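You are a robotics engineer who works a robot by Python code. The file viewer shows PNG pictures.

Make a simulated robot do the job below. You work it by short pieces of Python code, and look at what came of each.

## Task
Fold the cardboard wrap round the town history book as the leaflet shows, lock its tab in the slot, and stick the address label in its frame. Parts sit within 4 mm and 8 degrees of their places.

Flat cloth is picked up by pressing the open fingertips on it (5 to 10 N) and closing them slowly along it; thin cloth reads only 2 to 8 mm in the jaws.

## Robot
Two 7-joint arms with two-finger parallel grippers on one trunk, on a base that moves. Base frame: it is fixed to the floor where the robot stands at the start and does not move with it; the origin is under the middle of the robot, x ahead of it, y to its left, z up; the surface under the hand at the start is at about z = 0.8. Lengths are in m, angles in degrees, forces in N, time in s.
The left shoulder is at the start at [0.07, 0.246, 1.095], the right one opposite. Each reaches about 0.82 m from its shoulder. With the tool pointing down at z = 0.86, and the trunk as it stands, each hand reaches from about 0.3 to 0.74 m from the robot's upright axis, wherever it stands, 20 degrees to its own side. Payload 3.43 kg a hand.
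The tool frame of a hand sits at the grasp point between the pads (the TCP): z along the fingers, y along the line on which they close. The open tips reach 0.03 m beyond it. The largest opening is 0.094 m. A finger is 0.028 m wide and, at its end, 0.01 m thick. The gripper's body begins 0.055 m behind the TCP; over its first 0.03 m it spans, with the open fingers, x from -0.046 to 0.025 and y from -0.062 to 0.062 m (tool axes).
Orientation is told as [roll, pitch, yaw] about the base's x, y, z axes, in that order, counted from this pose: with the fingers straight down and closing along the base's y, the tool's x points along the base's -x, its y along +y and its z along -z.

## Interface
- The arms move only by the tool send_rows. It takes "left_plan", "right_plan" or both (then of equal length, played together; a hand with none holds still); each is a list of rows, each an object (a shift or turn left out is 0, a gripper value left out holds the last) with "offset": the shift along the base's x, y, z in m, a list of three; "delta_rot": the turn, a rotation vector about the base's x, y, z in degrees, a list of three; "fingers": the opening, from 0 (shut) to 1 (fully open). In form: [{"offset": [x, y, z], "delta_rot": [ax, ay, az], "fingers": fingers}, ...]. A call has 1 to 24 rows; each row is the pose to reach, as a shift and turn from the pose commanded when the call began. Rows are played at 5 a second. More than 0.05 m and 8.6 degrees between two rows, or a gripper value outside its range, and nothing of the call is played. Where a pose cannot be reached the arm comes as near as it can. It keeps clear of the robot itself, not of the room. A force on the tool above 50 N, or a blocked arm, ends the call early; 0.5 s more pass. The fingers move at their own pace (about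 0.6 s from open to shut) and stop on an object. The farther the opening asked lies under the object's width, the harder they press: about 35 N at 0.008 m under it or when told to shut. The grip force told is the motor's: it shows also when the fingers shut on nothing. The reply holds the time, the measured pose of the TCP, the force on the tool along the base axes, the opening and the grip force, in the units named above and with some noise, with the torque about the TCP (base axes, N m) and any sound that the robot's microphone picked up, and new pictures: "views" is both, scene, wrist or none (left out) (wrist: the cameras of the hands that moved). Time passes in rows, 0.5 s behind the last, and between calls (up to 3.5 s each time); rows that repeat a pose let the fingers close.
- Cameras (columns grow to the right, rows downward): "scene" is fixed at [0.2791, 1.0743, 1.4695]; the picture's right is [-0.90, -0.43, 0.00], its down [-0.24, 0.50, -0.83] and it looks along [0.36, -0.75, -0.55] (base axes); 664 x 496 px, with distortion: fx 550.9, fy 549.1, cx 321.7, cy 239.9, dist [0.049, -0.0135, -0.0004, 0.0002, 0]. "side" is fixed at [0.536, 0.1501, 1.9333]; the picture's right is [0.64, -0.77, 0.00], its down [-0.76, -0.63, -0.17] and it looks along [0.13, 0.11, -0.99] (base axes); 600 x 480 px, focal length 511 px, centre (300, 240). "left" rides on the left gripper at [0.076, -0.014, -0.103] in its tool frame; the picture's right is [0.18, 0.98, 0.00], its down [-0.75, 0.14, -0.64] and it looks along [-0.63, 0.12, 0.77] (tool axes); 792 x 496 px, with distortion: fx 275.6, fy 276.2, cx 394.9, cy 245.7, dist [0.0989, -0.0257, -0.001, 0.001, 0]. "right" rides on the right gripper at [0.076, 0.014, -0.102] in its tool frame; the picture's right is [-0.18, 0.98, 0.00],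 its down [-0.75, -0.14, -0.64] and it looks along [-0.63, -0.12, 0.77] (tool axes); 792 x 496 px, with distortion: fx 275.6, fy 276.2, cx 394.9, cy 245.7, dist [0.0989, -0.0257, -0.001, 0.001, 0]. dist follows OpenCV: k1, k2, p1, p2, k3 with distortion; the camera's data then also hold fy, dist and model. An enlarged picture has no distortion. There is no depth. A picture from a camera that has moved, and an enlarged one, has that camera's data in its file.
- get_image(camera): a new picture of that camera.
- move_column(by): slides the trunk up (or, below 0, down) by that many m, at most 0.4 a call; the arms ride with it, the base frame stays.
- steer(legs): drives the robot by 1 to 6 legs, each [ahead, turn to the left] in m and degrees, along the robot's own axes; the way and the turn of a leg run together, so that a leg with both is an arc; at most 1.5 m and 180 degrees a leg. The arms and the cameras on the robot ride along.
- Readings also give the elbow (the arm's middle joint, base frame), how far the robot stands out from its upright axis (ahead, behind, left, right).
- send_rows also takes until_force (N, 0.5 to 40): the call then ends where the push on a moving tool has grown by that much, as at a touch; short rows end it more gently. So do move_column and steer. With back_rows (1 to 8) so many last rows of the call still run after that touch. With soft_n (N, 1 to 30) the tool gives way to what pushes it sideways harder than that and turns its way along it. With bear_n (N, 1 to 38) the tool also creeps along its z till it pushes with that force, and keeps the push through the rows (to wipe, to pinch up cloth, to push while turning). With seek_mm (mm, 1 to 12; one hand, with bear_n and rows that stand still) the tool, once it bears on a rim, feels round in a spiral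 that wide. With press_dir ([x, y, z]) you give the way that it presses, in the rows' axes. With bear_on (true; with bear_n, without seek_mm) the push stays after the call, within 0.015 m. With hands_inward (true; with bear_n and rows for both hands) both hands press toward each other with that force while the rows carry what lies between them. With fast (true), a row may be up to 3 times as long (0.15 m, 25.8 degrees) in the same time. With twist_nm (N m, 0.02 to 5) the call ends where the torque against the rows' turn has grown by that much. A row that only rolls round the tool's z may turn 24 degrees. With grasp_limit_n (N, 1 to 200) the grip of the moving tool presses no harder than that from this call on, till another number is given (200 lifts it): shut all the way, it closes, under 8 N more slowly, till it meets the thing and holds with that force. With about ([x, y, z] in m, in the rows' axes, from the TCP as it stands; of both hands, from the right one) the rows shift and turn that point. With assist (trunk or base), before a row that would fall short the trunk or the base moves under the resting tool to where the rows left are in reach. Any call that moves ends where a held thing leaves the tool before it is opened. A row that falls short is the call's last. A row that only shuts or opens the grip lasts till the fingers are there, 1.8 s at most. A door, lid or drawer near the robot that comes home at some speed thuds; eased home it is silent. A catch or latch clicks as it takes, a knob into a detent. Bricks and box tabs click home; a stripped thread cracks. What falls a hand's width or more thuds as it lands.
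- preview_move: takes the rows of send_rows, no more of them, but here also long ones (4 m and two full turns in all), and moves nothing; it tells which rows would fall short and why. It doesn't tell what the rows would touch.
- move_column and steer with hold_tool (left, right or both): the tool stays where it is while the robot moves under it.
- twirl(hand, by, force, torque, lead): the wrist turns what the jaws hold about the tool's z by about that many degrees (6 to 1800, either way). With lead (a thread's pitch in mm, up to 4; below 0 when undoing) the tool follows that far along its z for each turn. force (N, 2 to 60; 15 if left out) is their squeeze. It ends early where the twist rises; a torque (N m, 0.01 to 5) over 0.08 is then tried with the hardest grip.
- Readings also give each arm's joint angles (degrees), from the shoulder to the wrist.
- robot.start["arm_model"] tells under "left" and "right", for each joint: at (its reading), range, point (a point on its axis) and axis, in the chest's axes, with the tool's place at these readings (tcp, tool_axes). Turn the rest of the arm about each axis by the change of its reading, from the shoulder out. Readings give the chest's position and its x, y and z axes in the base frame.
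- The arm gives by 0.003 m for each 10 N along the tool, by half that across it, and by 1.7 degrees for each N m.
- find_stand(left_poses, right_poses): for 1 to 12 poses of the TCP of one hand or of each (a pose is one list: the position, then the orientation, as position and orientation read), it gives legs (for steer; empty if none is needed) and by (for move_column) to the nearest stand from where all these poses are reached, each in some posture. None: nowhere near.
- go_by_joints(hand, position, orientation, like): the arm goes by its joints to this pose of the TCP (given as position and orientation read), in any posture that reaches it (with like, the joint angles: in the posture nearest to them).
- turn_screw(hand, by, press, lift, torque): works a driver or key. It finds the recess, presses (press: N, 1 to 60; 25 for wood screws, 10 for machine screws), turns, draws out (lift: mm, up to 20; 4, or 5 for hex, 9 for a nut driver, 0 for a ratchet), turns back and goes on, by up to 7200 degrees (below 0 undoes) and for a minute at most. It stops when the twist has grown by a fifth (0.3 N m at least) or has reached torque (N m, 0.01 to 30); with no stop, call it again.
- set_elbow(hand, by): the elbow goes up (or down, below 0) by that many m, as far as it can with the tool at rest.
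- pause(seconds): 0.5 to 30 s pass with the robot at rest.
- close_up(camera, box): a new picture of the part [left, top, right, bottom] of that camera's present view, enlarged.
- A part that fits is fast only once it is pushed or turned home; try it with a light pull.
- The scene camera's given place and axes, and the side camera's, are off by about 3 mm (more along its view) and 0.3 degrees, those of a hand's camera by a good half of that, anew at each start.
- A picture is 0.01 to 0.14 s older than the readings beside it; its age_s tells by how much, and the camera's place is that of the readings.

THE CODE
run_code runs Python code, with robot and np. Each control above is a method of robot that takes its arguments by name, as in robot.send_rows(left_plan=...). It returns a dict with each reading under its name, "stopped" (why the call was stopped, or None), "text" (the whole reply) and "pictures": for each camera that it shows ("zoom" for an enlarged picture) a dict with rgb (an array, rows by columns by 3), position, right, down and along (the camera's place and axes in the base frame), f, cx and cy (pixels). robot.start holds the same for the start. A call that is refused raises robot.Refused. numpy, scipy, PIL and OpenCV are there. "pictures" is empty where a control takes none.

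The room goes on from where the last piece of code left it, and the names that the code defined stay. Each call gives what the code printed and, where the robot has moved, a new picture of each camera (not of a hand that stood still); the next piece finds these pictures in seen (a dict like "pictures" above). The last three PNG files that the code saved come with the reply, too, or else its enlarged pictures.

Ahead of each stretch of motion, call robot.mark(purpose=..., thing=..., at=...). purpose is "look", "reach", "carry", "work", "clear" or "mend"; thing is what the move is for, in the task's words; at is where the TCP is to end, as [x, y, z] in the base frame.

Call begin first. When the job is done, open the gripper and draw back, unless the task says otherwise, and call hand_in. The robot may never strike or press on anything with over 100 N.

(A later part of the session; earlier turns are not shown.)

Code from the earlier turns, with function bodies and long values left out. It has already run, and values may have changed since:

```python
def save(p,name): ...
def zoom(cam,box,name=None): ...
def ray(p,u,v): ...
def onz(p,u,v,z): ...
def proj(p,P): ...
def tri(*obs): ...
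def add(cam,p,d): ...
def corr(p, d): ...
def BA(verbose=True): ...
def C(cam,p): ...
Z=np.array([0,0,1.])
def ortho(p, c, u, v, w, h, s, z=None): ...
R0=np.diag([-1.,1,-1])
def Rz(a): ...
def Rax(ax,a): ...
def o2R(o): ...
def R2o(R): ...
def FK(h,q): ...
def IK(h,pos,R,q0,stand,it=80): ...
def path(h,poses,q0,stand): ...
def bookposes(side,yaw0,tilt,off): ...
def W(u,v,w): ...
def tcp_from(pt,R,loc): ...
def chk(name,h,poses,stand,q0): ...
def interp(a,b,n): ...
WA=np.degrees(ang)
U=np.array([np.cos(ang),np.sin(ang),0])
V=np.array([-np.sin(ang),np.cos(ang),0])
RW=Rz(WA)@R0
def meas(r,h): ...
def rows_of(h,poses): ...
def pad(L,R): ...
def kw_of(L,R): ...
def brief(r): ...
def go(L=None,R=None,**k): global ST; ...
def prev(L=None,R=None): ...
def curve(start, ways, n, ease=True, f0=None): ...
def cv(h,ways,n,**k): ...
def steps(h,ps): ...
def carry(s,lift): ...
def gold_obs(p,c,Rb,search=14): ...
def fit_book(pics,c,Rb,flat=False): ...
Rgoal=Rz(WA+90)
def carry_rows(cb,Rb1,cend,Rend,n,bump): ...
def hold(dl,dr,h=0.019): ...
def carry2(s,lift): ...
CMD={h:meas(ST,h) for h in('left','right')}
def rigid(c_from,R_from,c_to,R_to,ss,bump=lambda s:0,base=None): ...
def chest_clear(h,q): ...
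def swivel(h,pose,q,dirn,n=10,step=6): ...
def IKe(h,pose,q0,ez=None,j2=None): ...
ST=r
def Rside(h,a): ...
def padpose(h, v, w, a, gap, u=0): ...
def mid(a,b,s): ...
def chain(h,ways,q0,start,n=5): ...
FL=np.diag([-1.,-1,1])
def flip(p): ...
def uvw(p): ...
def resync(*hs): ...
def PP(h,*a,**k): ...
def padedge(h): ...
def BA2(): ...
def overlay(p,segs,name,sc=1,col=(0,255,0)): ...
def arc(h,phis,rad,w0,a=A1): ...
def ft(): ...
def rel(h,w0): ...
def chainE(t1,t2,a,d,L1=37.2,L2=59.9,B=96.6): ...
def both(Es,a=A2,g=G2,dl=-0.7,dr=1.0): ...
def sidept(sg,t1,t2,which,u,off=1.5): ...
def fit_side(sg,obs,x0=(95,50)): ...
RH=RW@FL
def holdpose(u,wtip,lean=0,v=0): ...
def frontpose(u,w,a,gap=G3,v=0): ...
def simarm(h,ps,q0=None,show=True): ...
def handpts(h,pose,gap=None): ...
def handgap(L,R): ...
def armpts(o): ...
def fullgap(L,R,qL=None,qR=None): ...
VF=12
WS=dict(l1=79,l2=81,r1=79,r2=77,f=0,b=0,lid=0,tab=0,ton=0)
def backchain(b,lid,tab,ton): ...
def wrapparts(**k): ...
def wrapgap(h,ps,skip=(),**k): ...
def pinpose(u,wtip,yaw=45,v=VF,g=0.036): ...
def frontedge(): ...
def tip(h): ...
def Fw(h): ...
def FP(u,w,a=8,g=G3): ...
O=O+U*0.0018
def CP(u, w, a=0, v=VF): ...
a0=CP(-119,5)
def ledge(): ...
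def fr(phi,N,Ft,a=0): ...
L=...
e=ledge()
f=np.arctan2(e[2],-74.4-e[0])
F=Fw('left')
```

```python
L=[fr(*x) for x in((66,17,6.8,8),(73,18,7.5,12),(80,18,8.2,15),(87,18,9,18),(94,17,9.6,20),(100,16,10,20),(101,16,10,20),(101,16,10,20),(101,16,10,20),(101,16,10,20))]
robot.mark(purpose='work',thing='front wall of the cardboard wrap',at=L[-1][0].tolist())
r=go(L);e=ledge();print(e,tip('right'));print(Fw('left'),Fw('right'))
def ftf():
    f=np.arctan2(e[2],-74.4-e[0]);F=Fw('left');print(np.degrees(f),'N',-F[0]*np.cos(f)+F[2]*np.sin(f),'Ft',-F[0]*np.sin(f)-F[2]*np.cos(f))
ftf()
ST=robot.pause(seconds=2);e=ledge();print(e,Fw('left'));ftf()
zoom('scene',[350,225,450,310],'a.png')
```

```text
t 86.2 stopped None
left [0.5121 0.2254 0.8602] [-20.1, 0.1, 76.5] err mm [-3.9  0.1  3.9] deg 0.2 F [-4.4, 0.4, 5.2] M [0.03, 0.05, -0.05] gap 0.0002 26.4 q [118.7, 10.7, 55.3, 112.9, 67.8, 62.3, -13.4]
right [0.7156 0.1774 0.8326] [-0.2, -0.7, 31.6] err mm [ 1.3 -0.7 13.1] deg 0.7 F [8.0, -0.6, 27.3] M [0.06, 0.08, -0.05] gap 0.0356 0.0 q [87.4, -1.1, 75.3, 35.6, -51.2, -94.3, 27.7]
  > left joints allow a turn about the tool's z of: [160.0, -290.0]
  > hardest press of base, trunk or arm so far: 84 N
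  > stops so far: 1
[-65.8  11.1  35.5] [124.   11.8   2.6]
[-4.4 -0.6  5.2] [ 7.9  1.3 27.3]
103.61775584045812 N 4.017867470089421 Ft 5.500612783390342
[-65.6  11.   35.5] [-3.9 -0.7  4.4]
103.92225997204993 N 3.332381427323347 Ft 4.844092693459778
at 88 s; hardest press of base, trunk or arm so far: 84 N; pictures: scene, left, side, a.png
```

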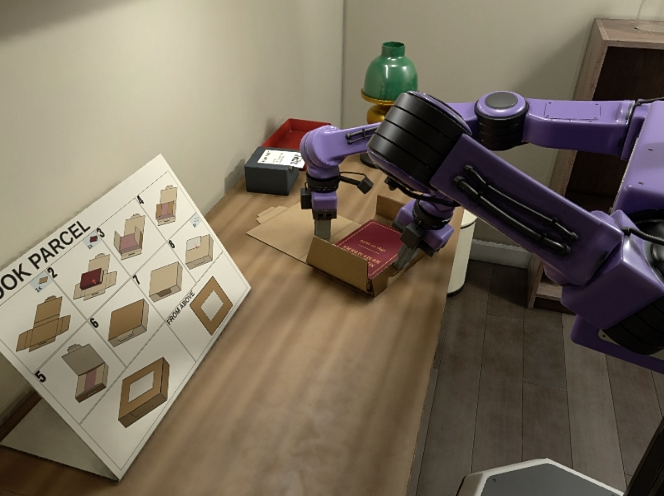

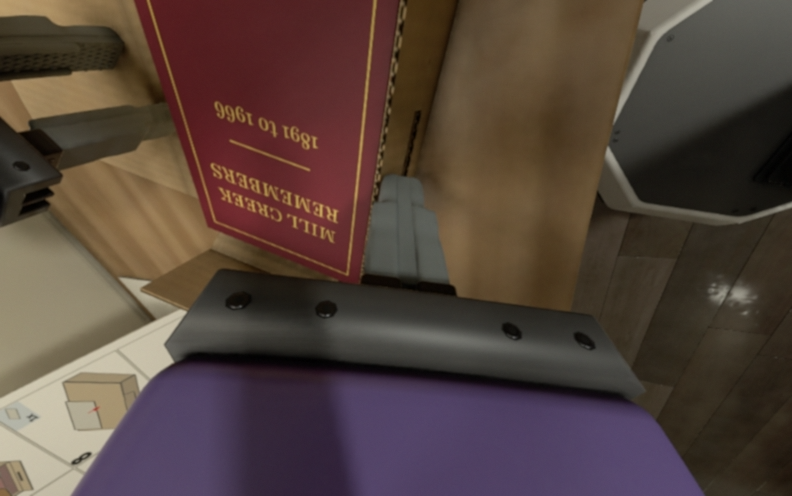

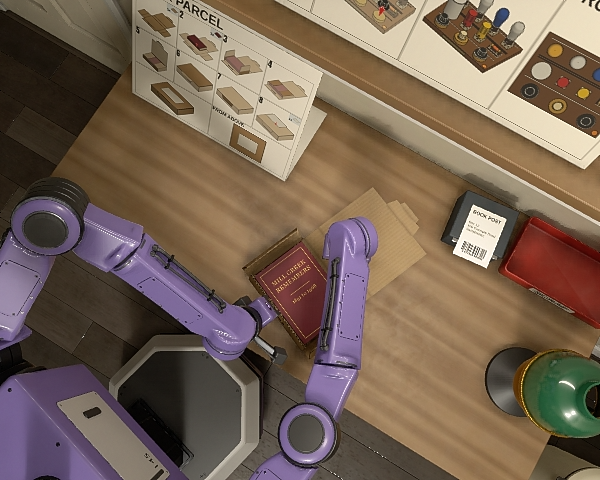

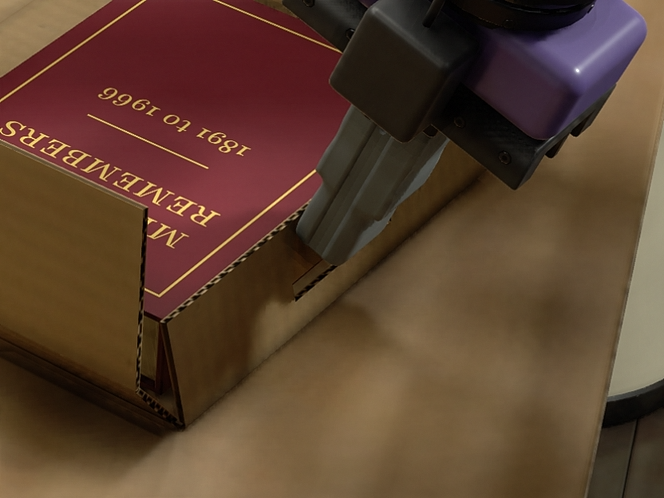

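```python
O=O+U*0.0008
WS.update(f=53)
def bookhold(wtip,v=42,lean=10,u=0):
    R_=Rax(U,-lean)@Rz(90)@RW
    return (tcp_from(W(u,v,wtip),R_,[-0.014,0,0.03]),R_,1.0)
print(bookhold(34)[1]@np.array([1,0,0])@V)
def lidedge(psi,v,rho=99,pitch=0,a=0,w0=0.0):
    R_=Rax(V,-pitch)@Rside('right',a);f=np.radians(psi)
    return (tcp_from(W(76.4+rho*np.cos(f),v,w0+rho*np.sin(f)),R_,[0,0.010,0.03]),R_,0.0)
La=[CP(-72,34,20),CP(-81,35,19),CP(-90,36,17),CP(-97,42,15)]
Lb=curve(La[-1],[((W(-88,22,95)),mid(La[-1][1],bookhold(0)[1],.3),0.3),(bookhold(52)[0]-U*0.006,bookhold(0)[1],1.0),bookhold(39)],12,f0=0)
Ra=[pinpose(124,w) for w in(-10.5,-10.5,-8,0)]
eR=lidedge(0,-103,w0=5)
Rb_=curve(Ra[-1],[(W(135,-5,48),mid(Ra[-1][1],eR[1],.15),0.2),(W(172,-105,46),mid(Ra[-1][1],eR[1],.9),0.0),eR],12,f0=0.036/0.094)
print(steps('left',La+Lb),steps('right',Ra+Rb_));prev(La+Lb,Ra+Rb_)
ql,qr=fullgap(La+Lb,Ra+Rb_);wrapgap('left',Lb);wrapgap('right',Rb_)
seq=[lidedge(p_,-95,pitch=p_*0.4) for p_ in(0,15,30,45,60)]
fullgap([bookhold(34)],seq,ql,qr)
for p_,s_ in zip((0,15,30,45,60),seq): wrapgap('right',[s_],skip=('lid',),b=p_)
zs_=C('side',zoom('side',[470,320,600,460],'a.png'));zc_=C('scene',zoom('scene',[340,30,440,180],'b.png'))
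```

```text
-0.9848077530122081
(np.float64(0.0147), np.float64(2.0)) (np.float64(0.0156), np.float64(4.2))
every row is in reach
left chest 0.047 err 0.0001 [107.  15.  62.  83.  97.  73. -61.] elbow [0.45 0.54 1.17] wrist [0.61 0.26 1.06]
right chest 0.032 err 0.0002 [ 89.  10.  72.  34. -47. -94.  59.] elbow [ 0.41 -0.03  1.08] wrist [0.74 0.04 1.03]
gap [36, 38, 41, 42, 42, 43, 44, 48, 52, 56, 61, 64, 58, 55, 55, 55]
left fr13 fr22 fr27 fr26 fr25 fr26 bo24 bo22 bo20 bo18 bo10 bo5
right li5 li15 li14 li14 li14 li14 li14 li14 li13 li13 li7 li5
left chest 0.056 err 0.0 [106.  14.  62.  83.  97.  72. -61.] elbow [0.45 0.54 1.16] wrist [0.61 0.26 1.05]
right chest 0.048 err 0.0001 [111.  32.  61.  91. -75. -74.  89.] elbow [ 0.36 -0.13  1.18] wrist [0.6  0.08 1.09]
gap [51, 33, 24, 19, 12]
right rf36
right ba43
right ba43
right ba44
right rf39
at 88 s; hardest press of base, trunk or arm so far: 84 N; pictures: scene, side, a.png, b.png
```

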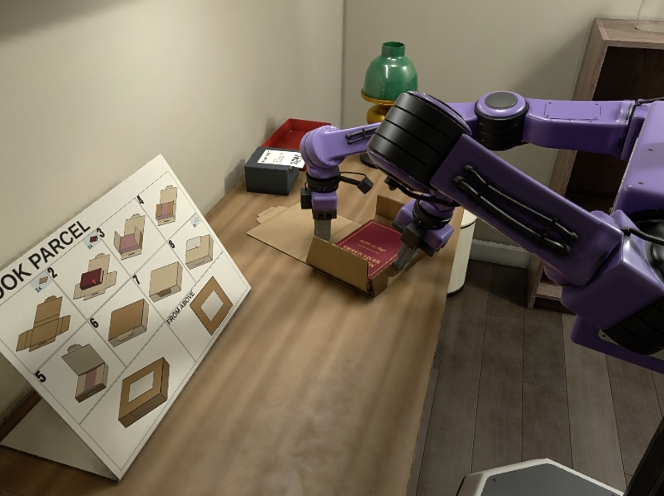

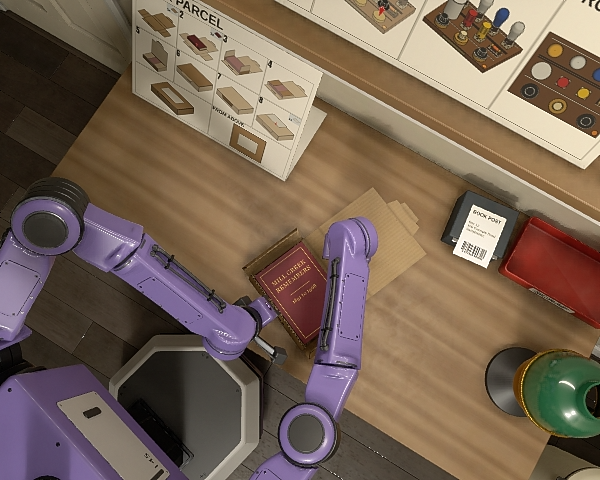

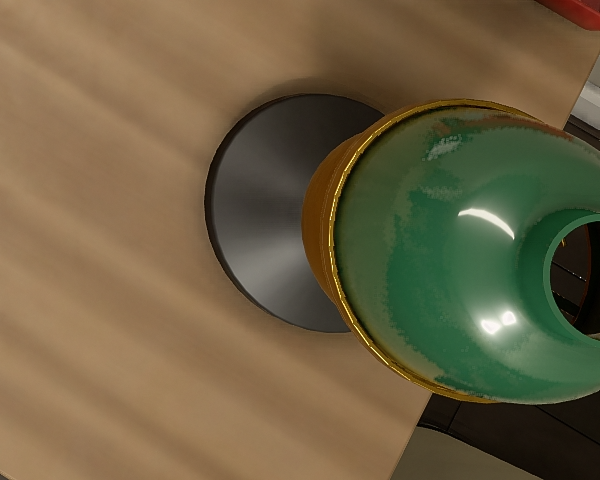

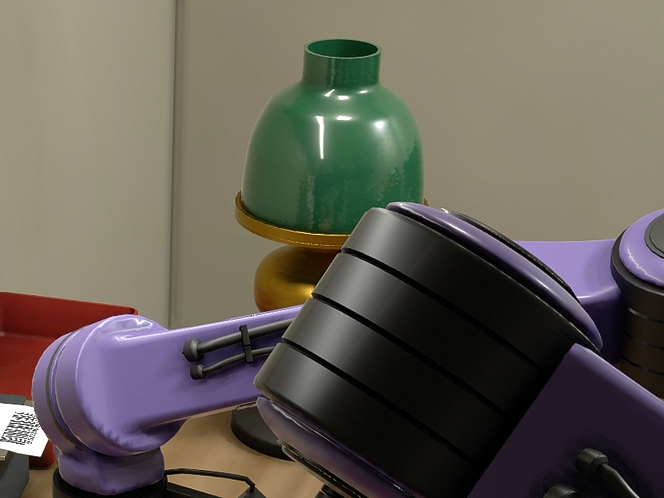

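```python
BH=lambda w:bookhold(w,v=48,lean=14)
Lb=curve(La[-1],[((W(-88,22,95)),mid(La[-1][1],BH(0)[1],.3),0.3),(BH(52)[0]-U*0.006,BH(0)[1],1.0),BH(39)],12,f0=0)
wrapgap('left',Lb)
robot.mark(purpose='reach',thing='lid of the cardboard wrap',at=eR[0].tolist())
r=go(La+Lb,Ra+Rb_)
def redge():
    pm,Rm_=meas(ST,'right');return uvw(pm+Rm_@np.array([0,0.010,0.03]))
print(redge(),tip('left'))
zs_=C('side',zoom('side',[215,175,435,395],'b.png'));zc_=C('scene',zoom('scene',[300,210,450,320],'a.png'))
```

```text
left fr13 fr22 fr27 fr26 fr25 fr26 bo24 bo21 bo19 bo18 bo10 bo5
t 92.6 stopped None
left [0.6019 0.2349 0.8731] [0.0, 14.2, 76.7] err mm [-1.2 -0.2  1.6] deg 0.2 F [0.3, 1.3, 0.0] M [-0.01, 0.02, -0.05] gap 0.0929 0.1 q [105.1, 18.8, 63.8, 85.0, 97.6, 70.5, -61.9]
right [0.7385 0.0442 0.8344] [-0.1, 0.0, -13.3] err mm [ 0.6  0.2 -0.6] deg 0.1 F [0.0, -0.4, 1.0] M [0.0, -0.02, 0.0] gap 0.0 27.5 q [88.9, 9.8, 70.7, 32.9, -45.9, -94.1, 58.2]
  > left joints allow a turn about the tool's z of: [110.0, -240.0]
  > right joints allow a turn about the tool's z of: [120.0, -230.0]
  > hardest press of base, trunk or arm so far: 84 N
  > stops so far: 1
[ 175.9 -102.7    4.4] [-1.1 33.9 44. ]
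at 93 s; hardest press of base, trunk or arm so far: 84 N; pictures: scene, right, left, side, b.png, a.png
```

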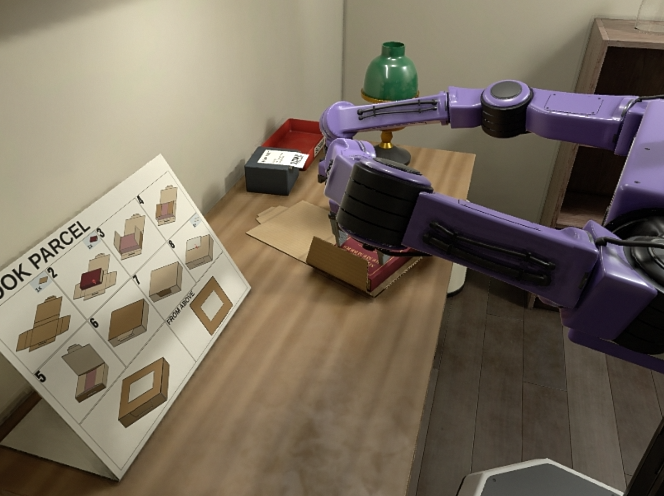

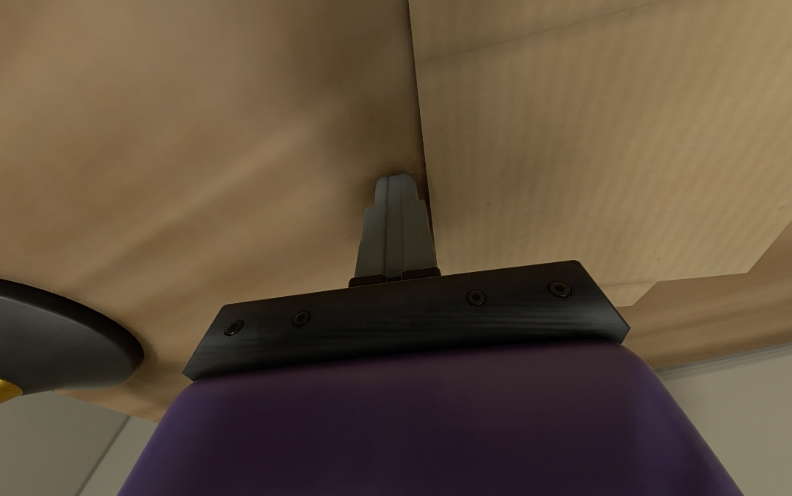

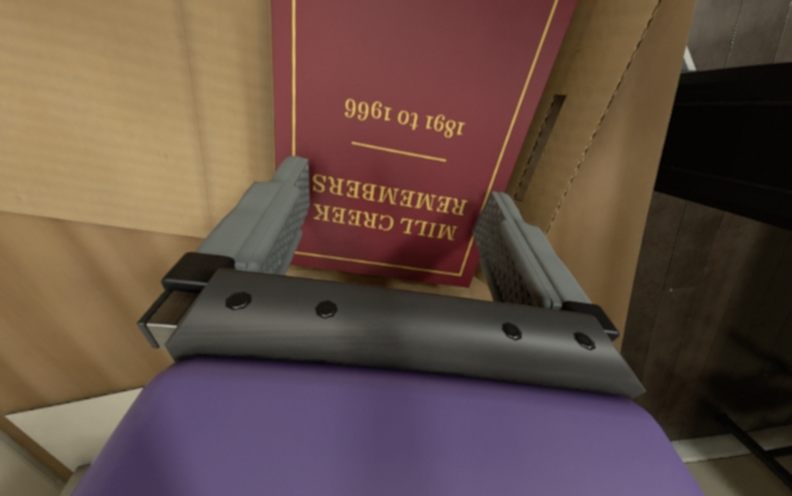

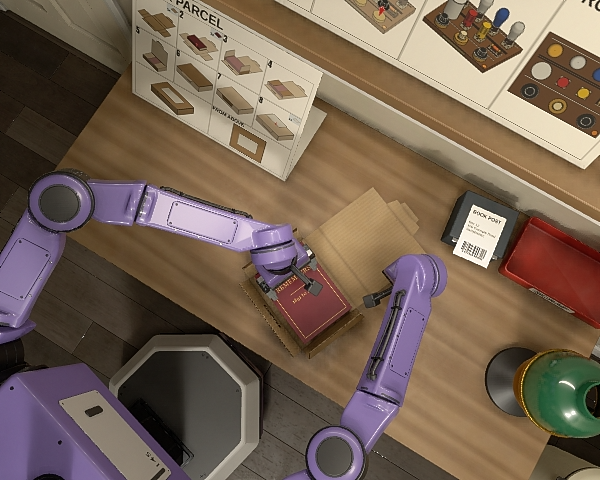

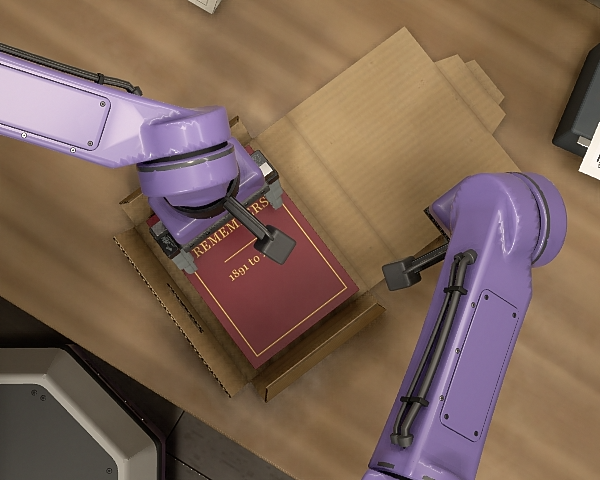

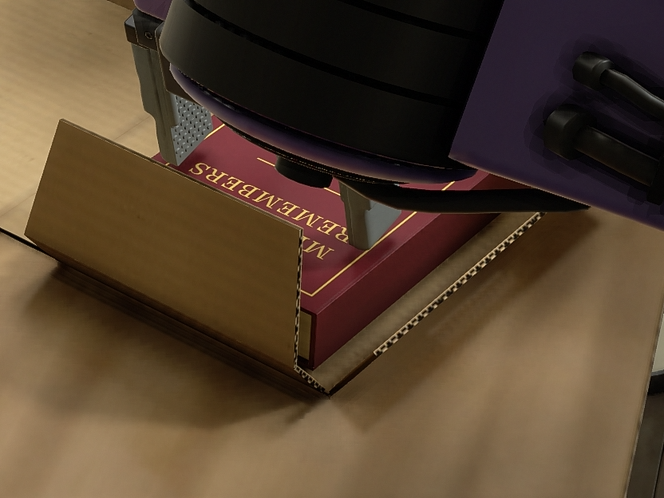

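```python
z1=C('side',zoom('side',[340,175,435,255],'a.png'));z2=C('side',zoom('side',[270,290,390,386],'b.png'))
overlay(z1,[[W(272.9,96.7,3),W(273,-96.4,3),W(299,39,3),W(299,-39,3),W(310.3,24.4,3),W(310.3,-24.4,3)]],'a.png',1)
overlay(z2,[[W(-74.3,-96.9,3),W(74.3,-96.9,3),W(76.4,-96.6,3),W(116.6,-96.6,3)]],'b.png',1)
g8=fit_book([z2,C('side',zoom('side',[230,220,380,370]))],np.array([O[0],O[1],0.8341]),Rgoal,flat=True);print(uvw(g8[0]))
```

```text
n [46, 57] rms 0.22 [0.5942 0.1959 0.8341] [ 0.0001 -0.0001 76.3047]
[ 0.4  1.5 34.1]
at 93 s; hardest press of base, trunk or arm so far: 84 N; pictures: a.png, b.png
```

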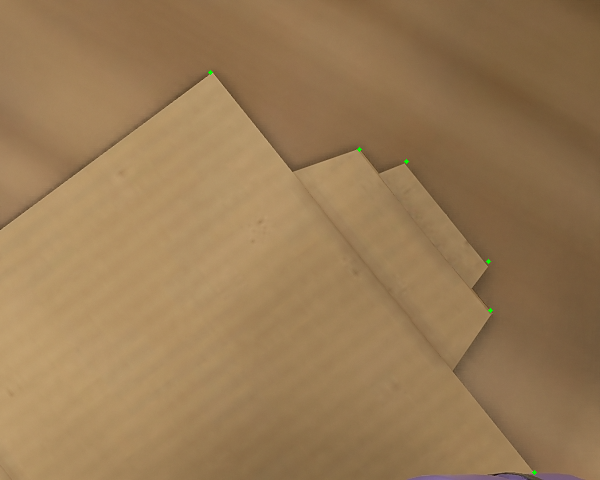

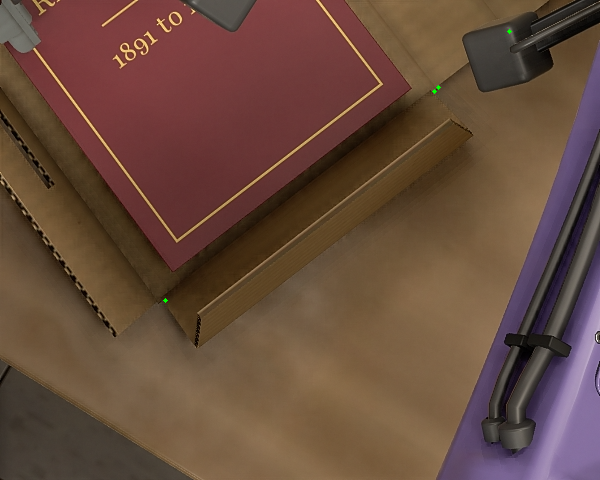

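```python
L=[BH(w) for w in(35,31,27.5,25,24.5)]
R=[lidedge(0,v,w0=w) for v,w in((-103,2),(-102,-0.5),(-101,-1.5),(-99,-1.5),(-96,-1.5),(-93,-1.5),(-90.5,-1.5),(-89.5,-0.5))]
R+=[lidedge(p_,-89.5,pitch=p_*0.4,w0=1.0) for p_ in(1.5,3.5,6,6,6,6)]
robot.mark(purpose='work',thing='lid of the cardboard wrap',at=R[-1][0].tolist())
r=go(L,R);print(redge(),tip('left'),Fw('left'),Fw('right'))
zoom('right',[330,100,490,260],'a.png');zoom('scene',[240,190,340,270],'b.png')
```

```text
t 95.5 stopped None
left [0.6016 0.2349 0.866 ] [0.0, 13.8, 77.2] err mm [-1.5 -0.2  9. ] deg 0.6 F [0.0, 4.7, 17.2] M [0.24, 0.12, 0.22] gap 0.0928 0.0 q [104.4, 18.5, 63.5, 84.7, 97.2, 69.9, -61.1]
right [0.7398 0.0551 0.8378] [-0.6, -2.9, -13.4] err mm [ 0.5 -2.5 -3.5] deg 0.8 F [1.4, -6.3, -1.7] M [-0.19, -0.07, 0.0] gap 0.0 27.1 q [91.0, 11.3, 68.5, 39.3, -48.2, -89.9, 61.3]
  > left joints allow a turn about the tool's z of: [110.0, -240.0]
  > right joints allow a turn about the tool's z of: [120.0, -240.0]
  > hardest press of base, trunk or arm so far: 84 N
  > stops so far: 1
[176.2 -92.1   7.7] [-1.3 34.  36.9] [-1.1  4.6 17.2] [ 2.8 -5.8 -1.7]
at 96 s; hardest press of base, trunk or arm so far: 84 N; pictures: scene, right, left, side, a.png, b.png
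```

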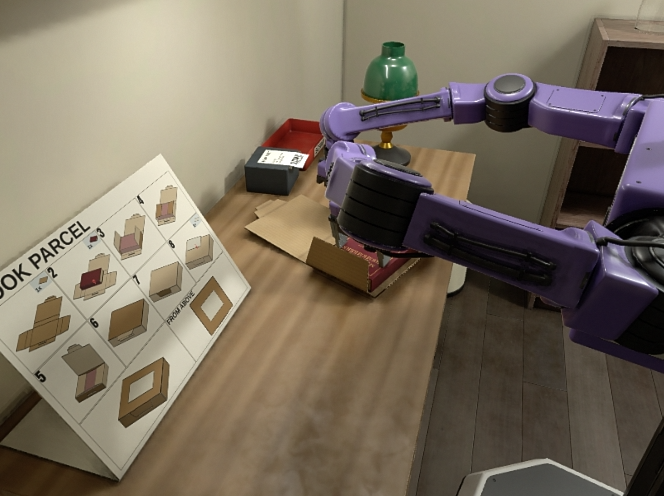

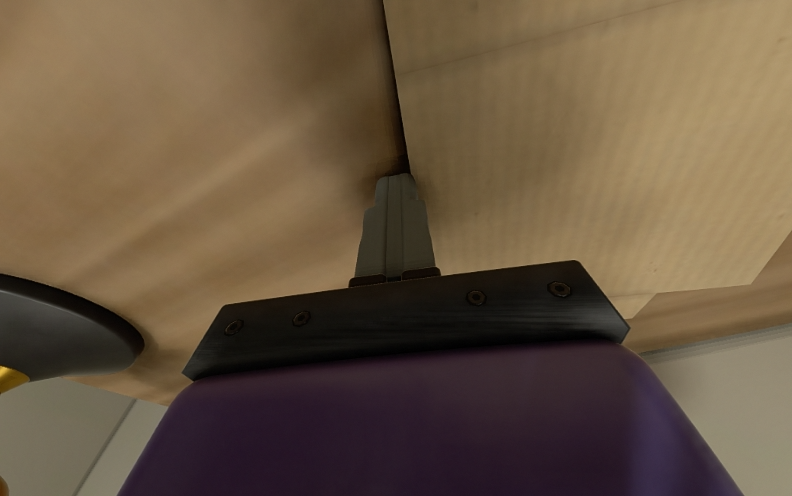

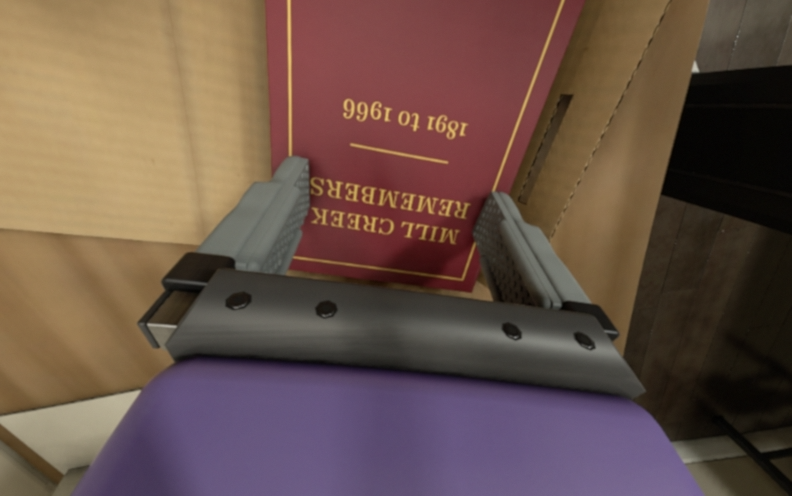

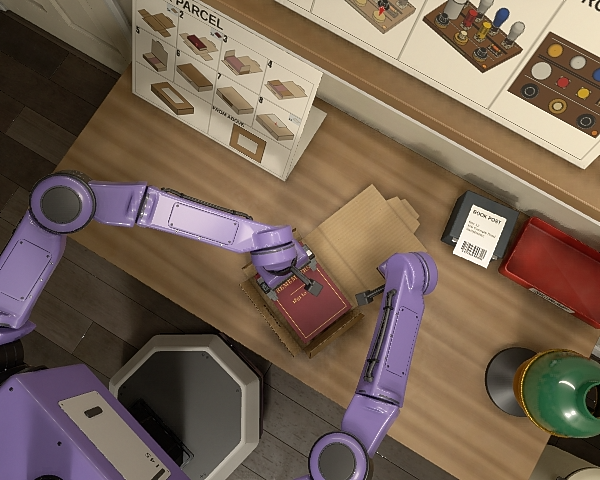

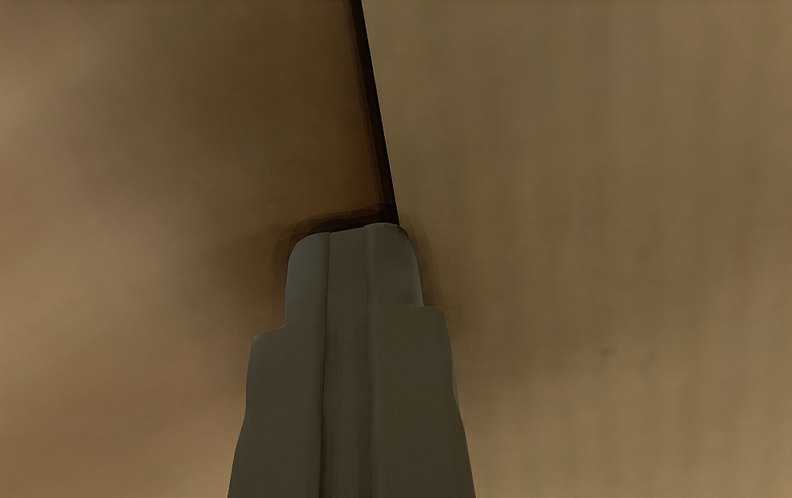

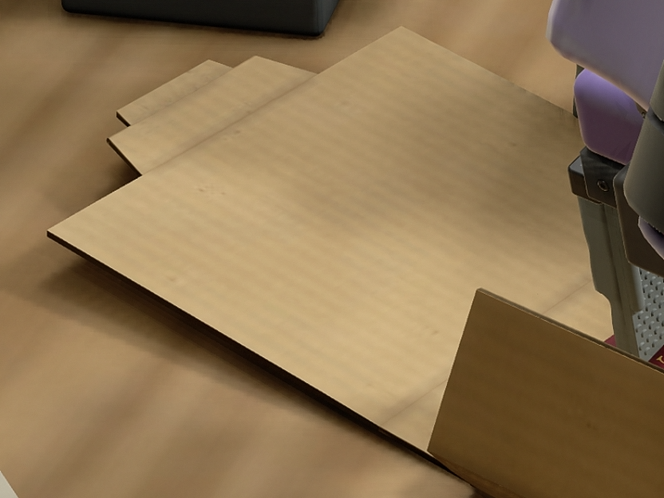

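```python
L=[BH(w) for w in(21,18.5,17.5)]
R=[lidedge(6,-89.5,pitch=2.4,w0=1.0),lidedge(6,-88,rho=99.5,pitch=2.6,w0=1.0),lidedge(7,-86.5,rho=100,pitch=3,w0=1.0)]+[lidedge(p_,-85.5,rho=100,pitch=p_*0.42,w0=1.5) for p_ in(9,13,17,22,27,32,38,44,50,55,57,57,57,57)]
ql,qr=fullgap(L,R)
robot.mark(purpose='work',thing='lid of the cardboard wrap',at=R[-1][0].tolist())
r=go(L,R);print(redge(),tip('left'),Fw('left'),Fw('right'))
zc_=C('scene',zoom('scene',[250,120,400,290],'b.png'))
```

```text
left chest 0.061 err 0.0002 [103.  18.  63.  84.  97.  69. -62.] elbow [0.46 0.55 1.15] wrist [0.61 0.28 1.03]
right chest 0.052 err 0.0002 [111.  30.  60.  89. -74. -73.  89.] elbow [ 0.37 -0.12  1.18] wrist [0.61 0.09 1.09]
gap [50, 49, 47, 45, 41, 38, 34, 32, 31, 31, 29, 26, 26, 23, 23, 23, 23]
t 99.0 stopped None
left [0.6016 0.235  0.8658] [-0.1, 13.8, 77.9] err mm [-1.5 -0.1 15.8] deg 1.3 F [1.1, 5.1, 31.0] M [0.42, 0.2, 0.48] gap 0.0928 0.0 q [104.2, 18.5, 63.5, 84.5, 96.9, 69.9, -60.6]
right [0.6849 0.0693 0.9105] [-0.8, -24.3, -13.4] err mm [-1.9 -4.9 -2.3] deg 0.9 F [-0.1, -6.7, -2.9] M [-0.24, 0.03, -0.21] gap 0.0 26.9 q [108.6, 30.7, 62.8, 88.6, -75.7, -75.2, 89.8]
  > left joints allow a turn about the tool's z of: [110.0, -240.0]
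  > right joints allow a turn about the tool's z of: [140.0, -260.0]
  > hardest press of base, trunk or arm so far: 84 N
  > stops so far: 1
[130.4 -91.1  83. ] [-1.2 34.1 36.7] [-0.1  5.2 31. ] [ 1.5 -6.5 -2.9]
at 99 s; hardest press of base, trunk or arm so far: 84 N; pictures: scene, right, side, b.png
```

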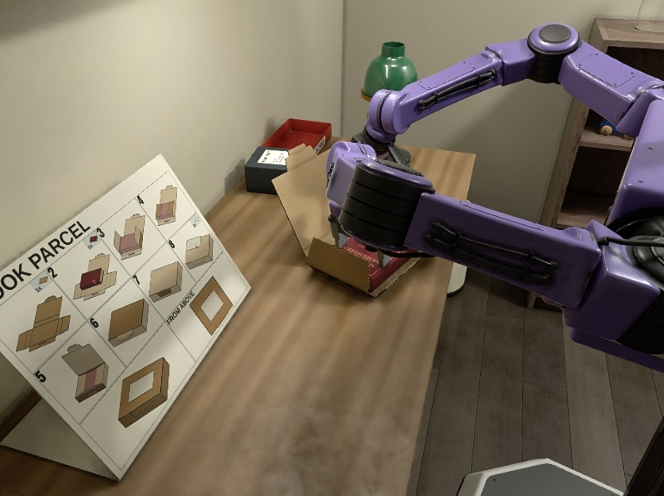

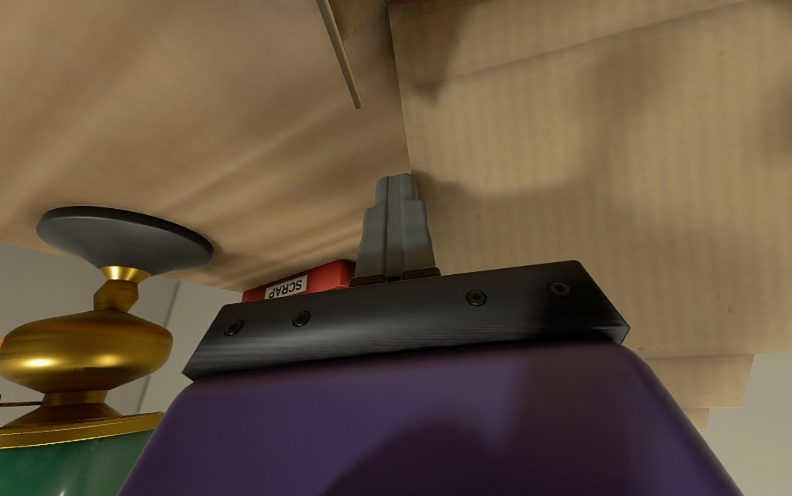

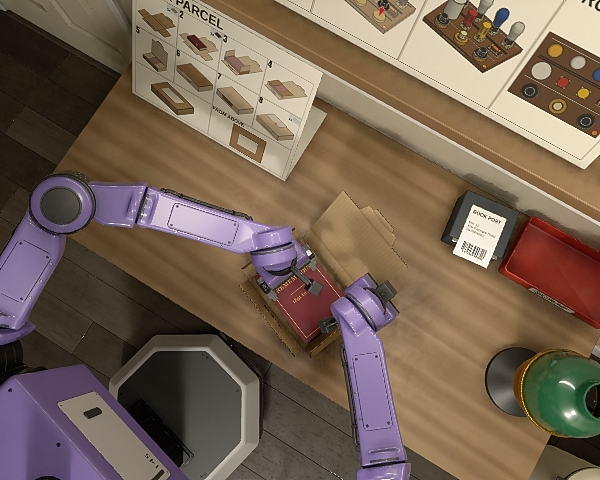

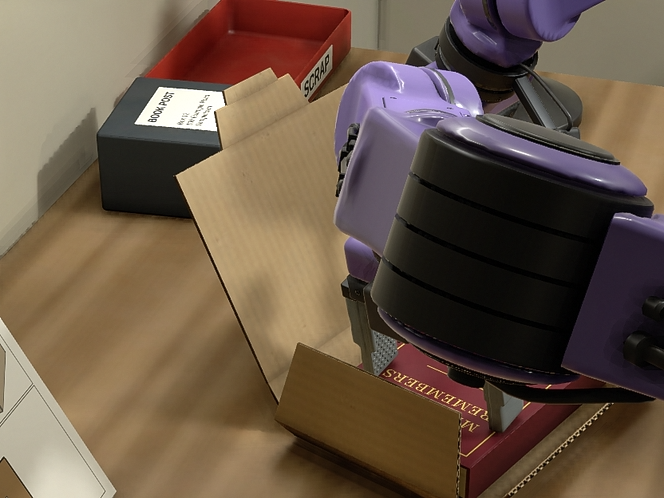

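```python
def straddle(psi,rho,v,n,a,g):
    # outer pad tip edge: radius rho along the lid at angle psi, lateral v, n off the lid's mid plane (inner side +)
    f=np.radians(psi);R_=Rax(V,-psi)@Rside('right',a)
    return (tcp_from(W(76.4+rho*np.cos(f)-n*np.sin(f),v,1.5+rho*np.sin(f)+n*np.cos(f)),R_,[0,-g/2,0.03]),R_,g/0.094)
Ra=[lidedge(p_,v,rho=100,pitch=pt,w0=1.5) for p_,v,pt in((52,-86,23),(45,-87,21),(39,-89.5,20),(35,-94,20),(34,-101,21))]
eR=straddle(27,135,-104,-15,45,0.05)
Rb_=curve(Ra[-1],[straddle(27,118,-128,10,20,0.025),straddle(27,130,-112,0,38,0.05),eR],9,f0=0)
BH2=lambda w:CP(-28,w,20,v=25)
def BH2(w):
    R_=Rax(V,-20)@Rz(90)@RW
    return (tcp_from(W(-45,25,w),R_,[0,0.009,0.03]),R_,0.0)
La=[BH(w) for w in(17.5,18,20,24,30)]
Lb=curve(La[-1],[(BH(42)[0],BH(0)[1],1.0),(BH2(42)[0],BH2(0)[1],0.0),BH2(38)],9,f0=1.0)
print(steps('left',La+Lb),steps('right',Ra+Rb_));prev(La+Lb,Ra+Rb_)
ql,qr=fullgap(La+Lb,Ra+Rb_);wrapgap('left',Lb,b=27);wrapgap('right',Rb_,b=27)
seq=[straddle(*x) for x in((27,135,-84,-15,45,.05),(40,145,-82,-13,50,.045),(55,165,-75,-11,60,.04),(70,190,-60,-8,75,.03),(82,206,-35,-1.5,90,.025))]
ql,qr=fullgap([BH2(30)],seq,ql,qr)
for p_,s_ in zip((27,40,55,70,82),seq): wrapgap('right',[s_],skip=('lid','tab','ton'),b=p_)
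for o_ in simarm('right',seq,qr): print(np.round(o_[2][5],2),round(float(np.linalg.norm(o_[2][5][:2]-[0.745,-0.275])),3))
```

```text
(np.float64(0.012), np.float64(3.5)) (np.float64(0.0128), np.float64(5.9))
every row is in reach
left chest 0.05 err 0.0002 [118.  12.  55. 107.  71.  62. -22.] elbow [0.44 0.53 1.22] wrist [0.49 0.24 1.05]
right chest 0.072 err 0.0001 [ 80.  42.  91.  70. -47. -47.  18.] elbow [ 0.34 -0.17  1.06] wrist [ 0.66 -0.07  1.  ]
gap [26, 27, 31, 35, 38, 48, 65, 81, 93, 100, 107, 119, 132, 138]
left bo7 bo5 bo4 bo3 bo3 bo4 bo5 bo7 bo3
right li11 li14 li17 li18 li21 li19 li13 li11 li15
left chest 0.05 err 0.0001 [117.  12.  55. 107.  71.  62. -21.] elbow [0.44 0.53 1.21] wrist [0.49 0.24 1.04]
right chest 0.079 err 0.0 [ 52.  42. 132.  80. -17. -66. -54.] elbow [ 0.31 -0.17  0.97] wrist [ 0.63 -0.08  1.01]
gap [124, 120, 124, 111, 94]
right rf36
right rf41
right rf51
right rf62
right rf54
right chest 0.079 err 0.0 [ 52.  42. 133.  80. -18. -66. -54.] elbow [ 0.31 -0.17  0.97] wrist [ 0.63 -0.08  1.01]
[ 0.66 -0.05  1.  ] 0.239
[ 0.63 -0.06  1.01] 0.247
[ 0.61 -0.07  1.  ] 0.245
[ 0.61 -0.09  1.  ] 0.232
[ 0.63 -0.08  1.01] 0.232
at 99 s; hardest press of base, trunk or arm so far: 84 N; pictures: scene, side
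```

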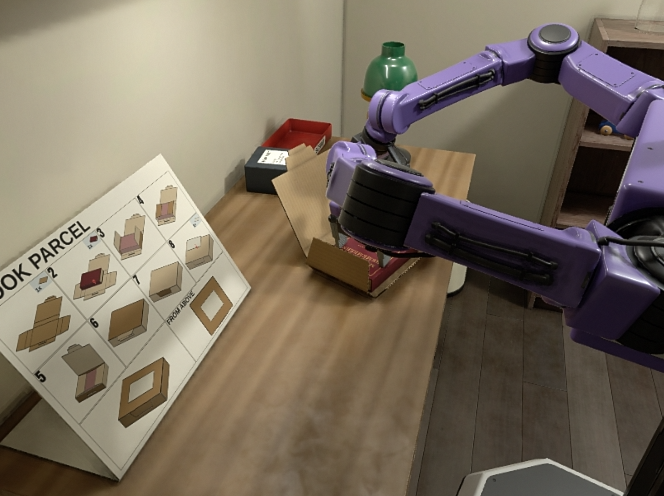

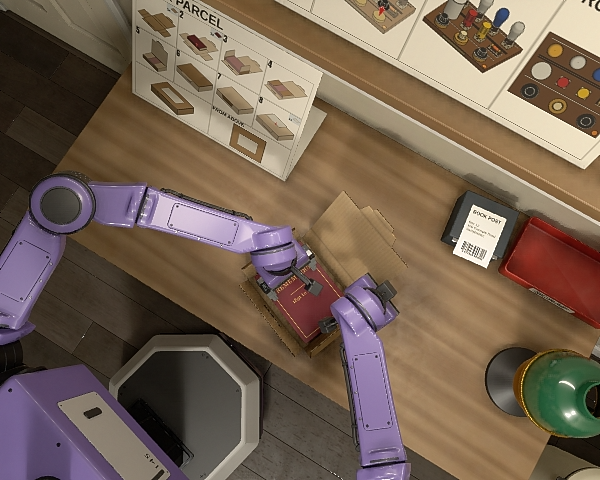

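```python
Lb=curve(La[-1],[(BH(47)[0],BH(0)[1],1.0),(BH2(48)[0],BH2(0)[1],0.0),BH2(38)],9,f0=1.0)
robot.mark(purpose='reach',thing='underside of the lid',at=eR[0].tolist())
r=go(La+Lb,Ra+Rb_)
zs_=C('side',zoom('side',[215,175,435,395],'b.png'));zc_=C('scene',zoom('scene',[230,140,400,290],'a.png'))
```

```text
t 102.4 stopped None
left [0.5531 0.2293 0.87  ] [-20.2, 0.2, 76.4] err mm [-0.6 -0.4  0.7] deg 0.4 F [-1.0, 0.1, 0.9] M [0.03, -0.01, 0.03] gap 0.0002 24.2 q [119.2, 12.1, 54.6, 107.4, 72.4, 61.4, -21.7]
right [0.7496 0.047  0.8827] [45.0, -27.4, -13.5] err mm [ 0.3  0.1 -1.4] deg 0.4 F [0.2, -0.3, -0.2] M [0.02, 0.03, 0.0] gap 0.0499 0.2 q [79.5, 42.5, 91.0, 69.9, -47.2, -46.7, 17.8]
  > left joints allow a turn about the tool's z of: [150.0, -290.0]
  > right joints allow a turn about the tool's z of: [210.0, -200.0]
  > hardest press of base, trunk or arm so far: 84 N
  > stops so far: 1
at 102 s; hardest press of base, trunk or arm so far: 84 N; pictures: scene, right, left, side, b.png, a.png
```

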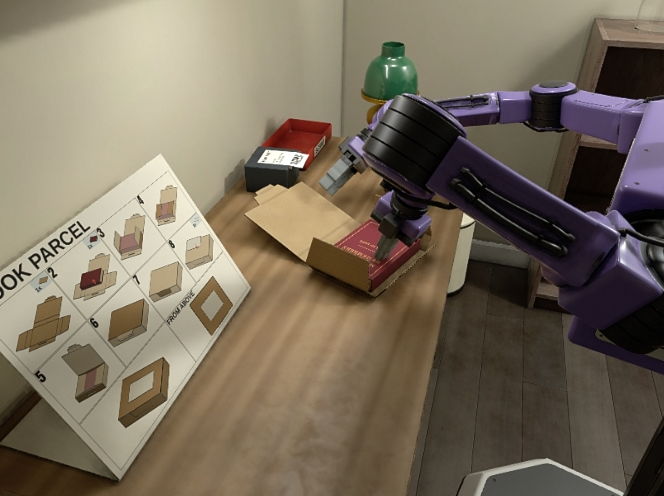

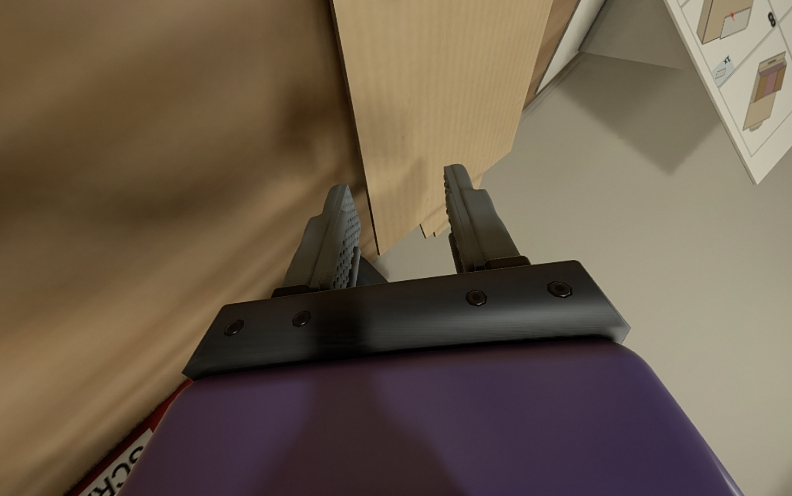

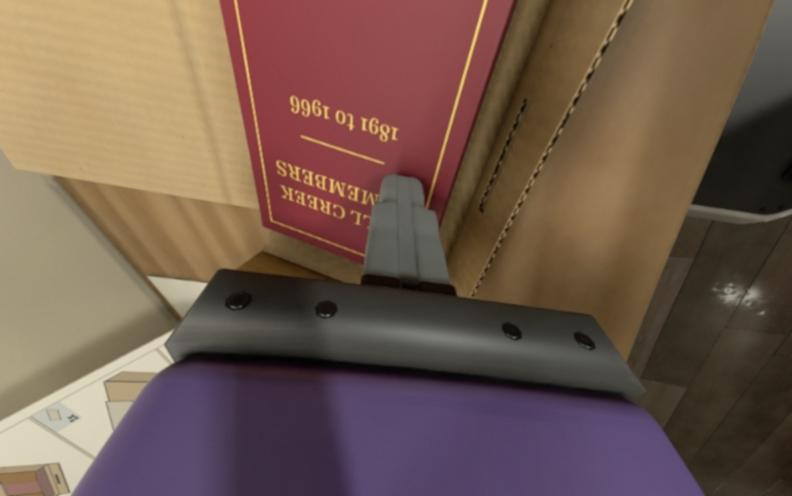

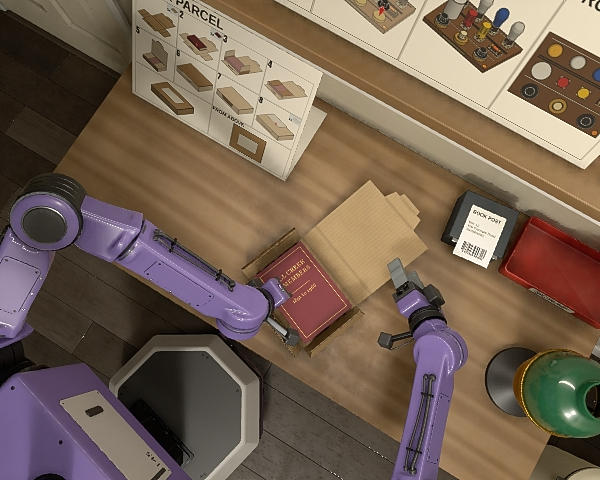

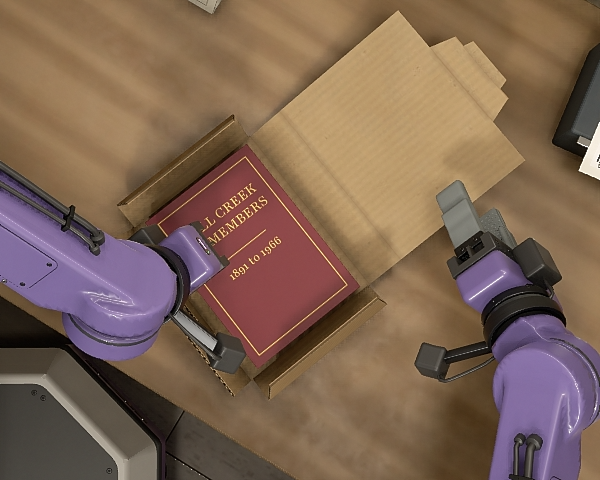

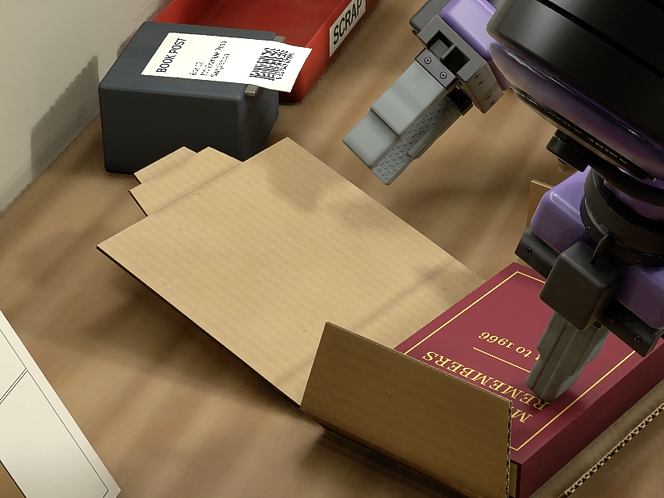

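```python
for k,a,b in(('lidL',(398,11),(97,246)),('lidR',(525,160),(286,137)),('tabL',(456,37),(128,190)),('tabR',(508,98),(209,147)),('tonL',(472,41),(134,175)),('tonR',(505,79),(185,146))):
    X,e=tri((zs_,*a),(zc_,*b));q=uvw(X);print(k,q,e,np.degrees(np.arctan2(q[2]-3,q[0]-76.4)).round(1),np.hypot(q[2]-3,q[0]-76.4).round(1))
g8=fit_book([zs_],np.array([O[0],O[1],0.8341]),Rgoal,flat=True);print(uvw(g8[0]))
```

```text
lidL [262.4 104.8  60.3] [0.0003, 0.0003] 17.1 194.6
lidR [266.9 -87.5  60.7] [0.0005, 0.0005] 16.9 199.0
tabL [289.4  48.5  67.8] [0.0007, 0.0007] 16.9 222.6
tabR [289.9 -30.6  68.4] [0.0003, 0.0003] 17.0 223.3
tonL [297.8  35.1  71. ] [0.0, 0.0] 17.1 231.6
tonR [297.9 -14.5  73.1] [0.0006, 0.0006] 17.6 232.3
n [88] rms 0.19 [0.5947 0.1966 0.8341] [ 0.      0.0001 77.5304]
[ 0.8  2.3 34.1]
at 102 s; hardest press of base, trunk or arm so far: 84 N; pictures: none, as the robot has not moved
```

```python
def setframe(du,dv,dang):
    global O,U,V,WA,RW,RH,Rgoal
    O=O+(U*du+V*dv)/1000;WA+=dang;a=np.radians(WA)
    U=np.array([np.cos(a),np.sin(a),0]);V=np.array([-np.sin(a),np.cos(a),0]);RW=Rz(WA)@R0;RH=RW@FL;Rgoal=Rz(WA+90)
setframe(0.1,2.0,1.35)
pl,Rl=CMD['left']
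L=[(pl-Z*z,Rl,0.0) for z in(0.003,0.007,0.010,0.012)]
seq=[(21,137,-105,-13,45,.05),(18,139,-103,-15,45,.05),(17,140,-96,-17,45,.05),(17,140,-88,-17,45,.05),(19,140,-83,-16,45,.05),(24,142,-82,-15,45,.05),(30,145,-81,-14.5,47,.05),(36,149,-79,-14,50,.046),(42,154,-77,-13.5,54,.046),(48,161,-73,-13,58,.042),(54,169,-68,-12,63,.042),(60,178,-62,-10.5,68,.038),(66,187,-55,-9,73,.034),(71,194,-47,-7,78,.030),(76,200,-40,-5,83,.026),(80,204,-35,-3,87,.026),(83,206,-32.5,-1.5,90,.026),(83,206,-32.5,-1.5,90,.026)]
R=[straddle(*x) for x in seq]
print(steps('right',R));prev(L,R);fullgap(L,R)
robot.mark(purpose='work',thing='lid and back wall of the cardboard wrap',at=R[-1][0].tolist())
r=go(L,R);print(Fw('left'),Fw('right'))
zc_=C('scene',zoom('scene',[270,110,400,290],'a.png'));zoom('right',[300,120,520,290],'b.png');zs_=C('side',zoom('side',[280,190,420,320],'c.png'))
```

```text
(np.float64(0.0187), np.float64(7.8))
every row is in reach
left chest 0.049 err 0.0 [118.  11.  54. 107.  71.  60. -20.] elbow [0.44 0.52 1.22] wrist [0.49 0.24 1.04]
right chest 0.073 err 0.0001 [ 53.  41. 131.  80. -17. -67. -55.] elbow [ 0.31 -0.17  0.97] wrist [ 0.63 -0.07  1.01]
gap [149, 154, 154, 150, 143, 134, 127, 126, 126, 127, 129, 126, 118, 111, 104, 97, 92, 92]
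t 106.3 stopped None
left [0.5539 0.2301 0.8702] [-20.7, -0.7, 76.9] err mm [ 0.2  0.4 12.9] deg 1.0 F [3.5, 8.8, 26.1] M [0.59, -0.22, 0.13] gap 0.0002 24.4 q [119.2, 11.3, 54.2, 107.1, 71.4, 61.9, -20.7]
right [0.668  0.1122 1.0062] [90.9, -83.6, -13.8] err mm [-1.1 -4.4 -1.2] deg 1.1 F [1.1, -6.6, -3.9] M [-0.11, 0.0, -0.08] gap 0.0266 2.0 q [56.1, 43.8, 125.8, 80.3, -11.9, -64.3, -59.0]
  > left joints allow a turn about the tool's z of: [150.0, -290.0]
  > right joints allow a turn about the tool's z of: [260.0, -120.0]
  > hardest press of base, trunk or arm so far: 84 N
  > stops so far: 1
[ 1.6  9.3 26.1] [ 2.5 -6.2 -3.9]
at 106 s; hardest press of base, trunk or arm so far: 84 N; pictures: scene, right, side, a.png, b.png, c.png
```

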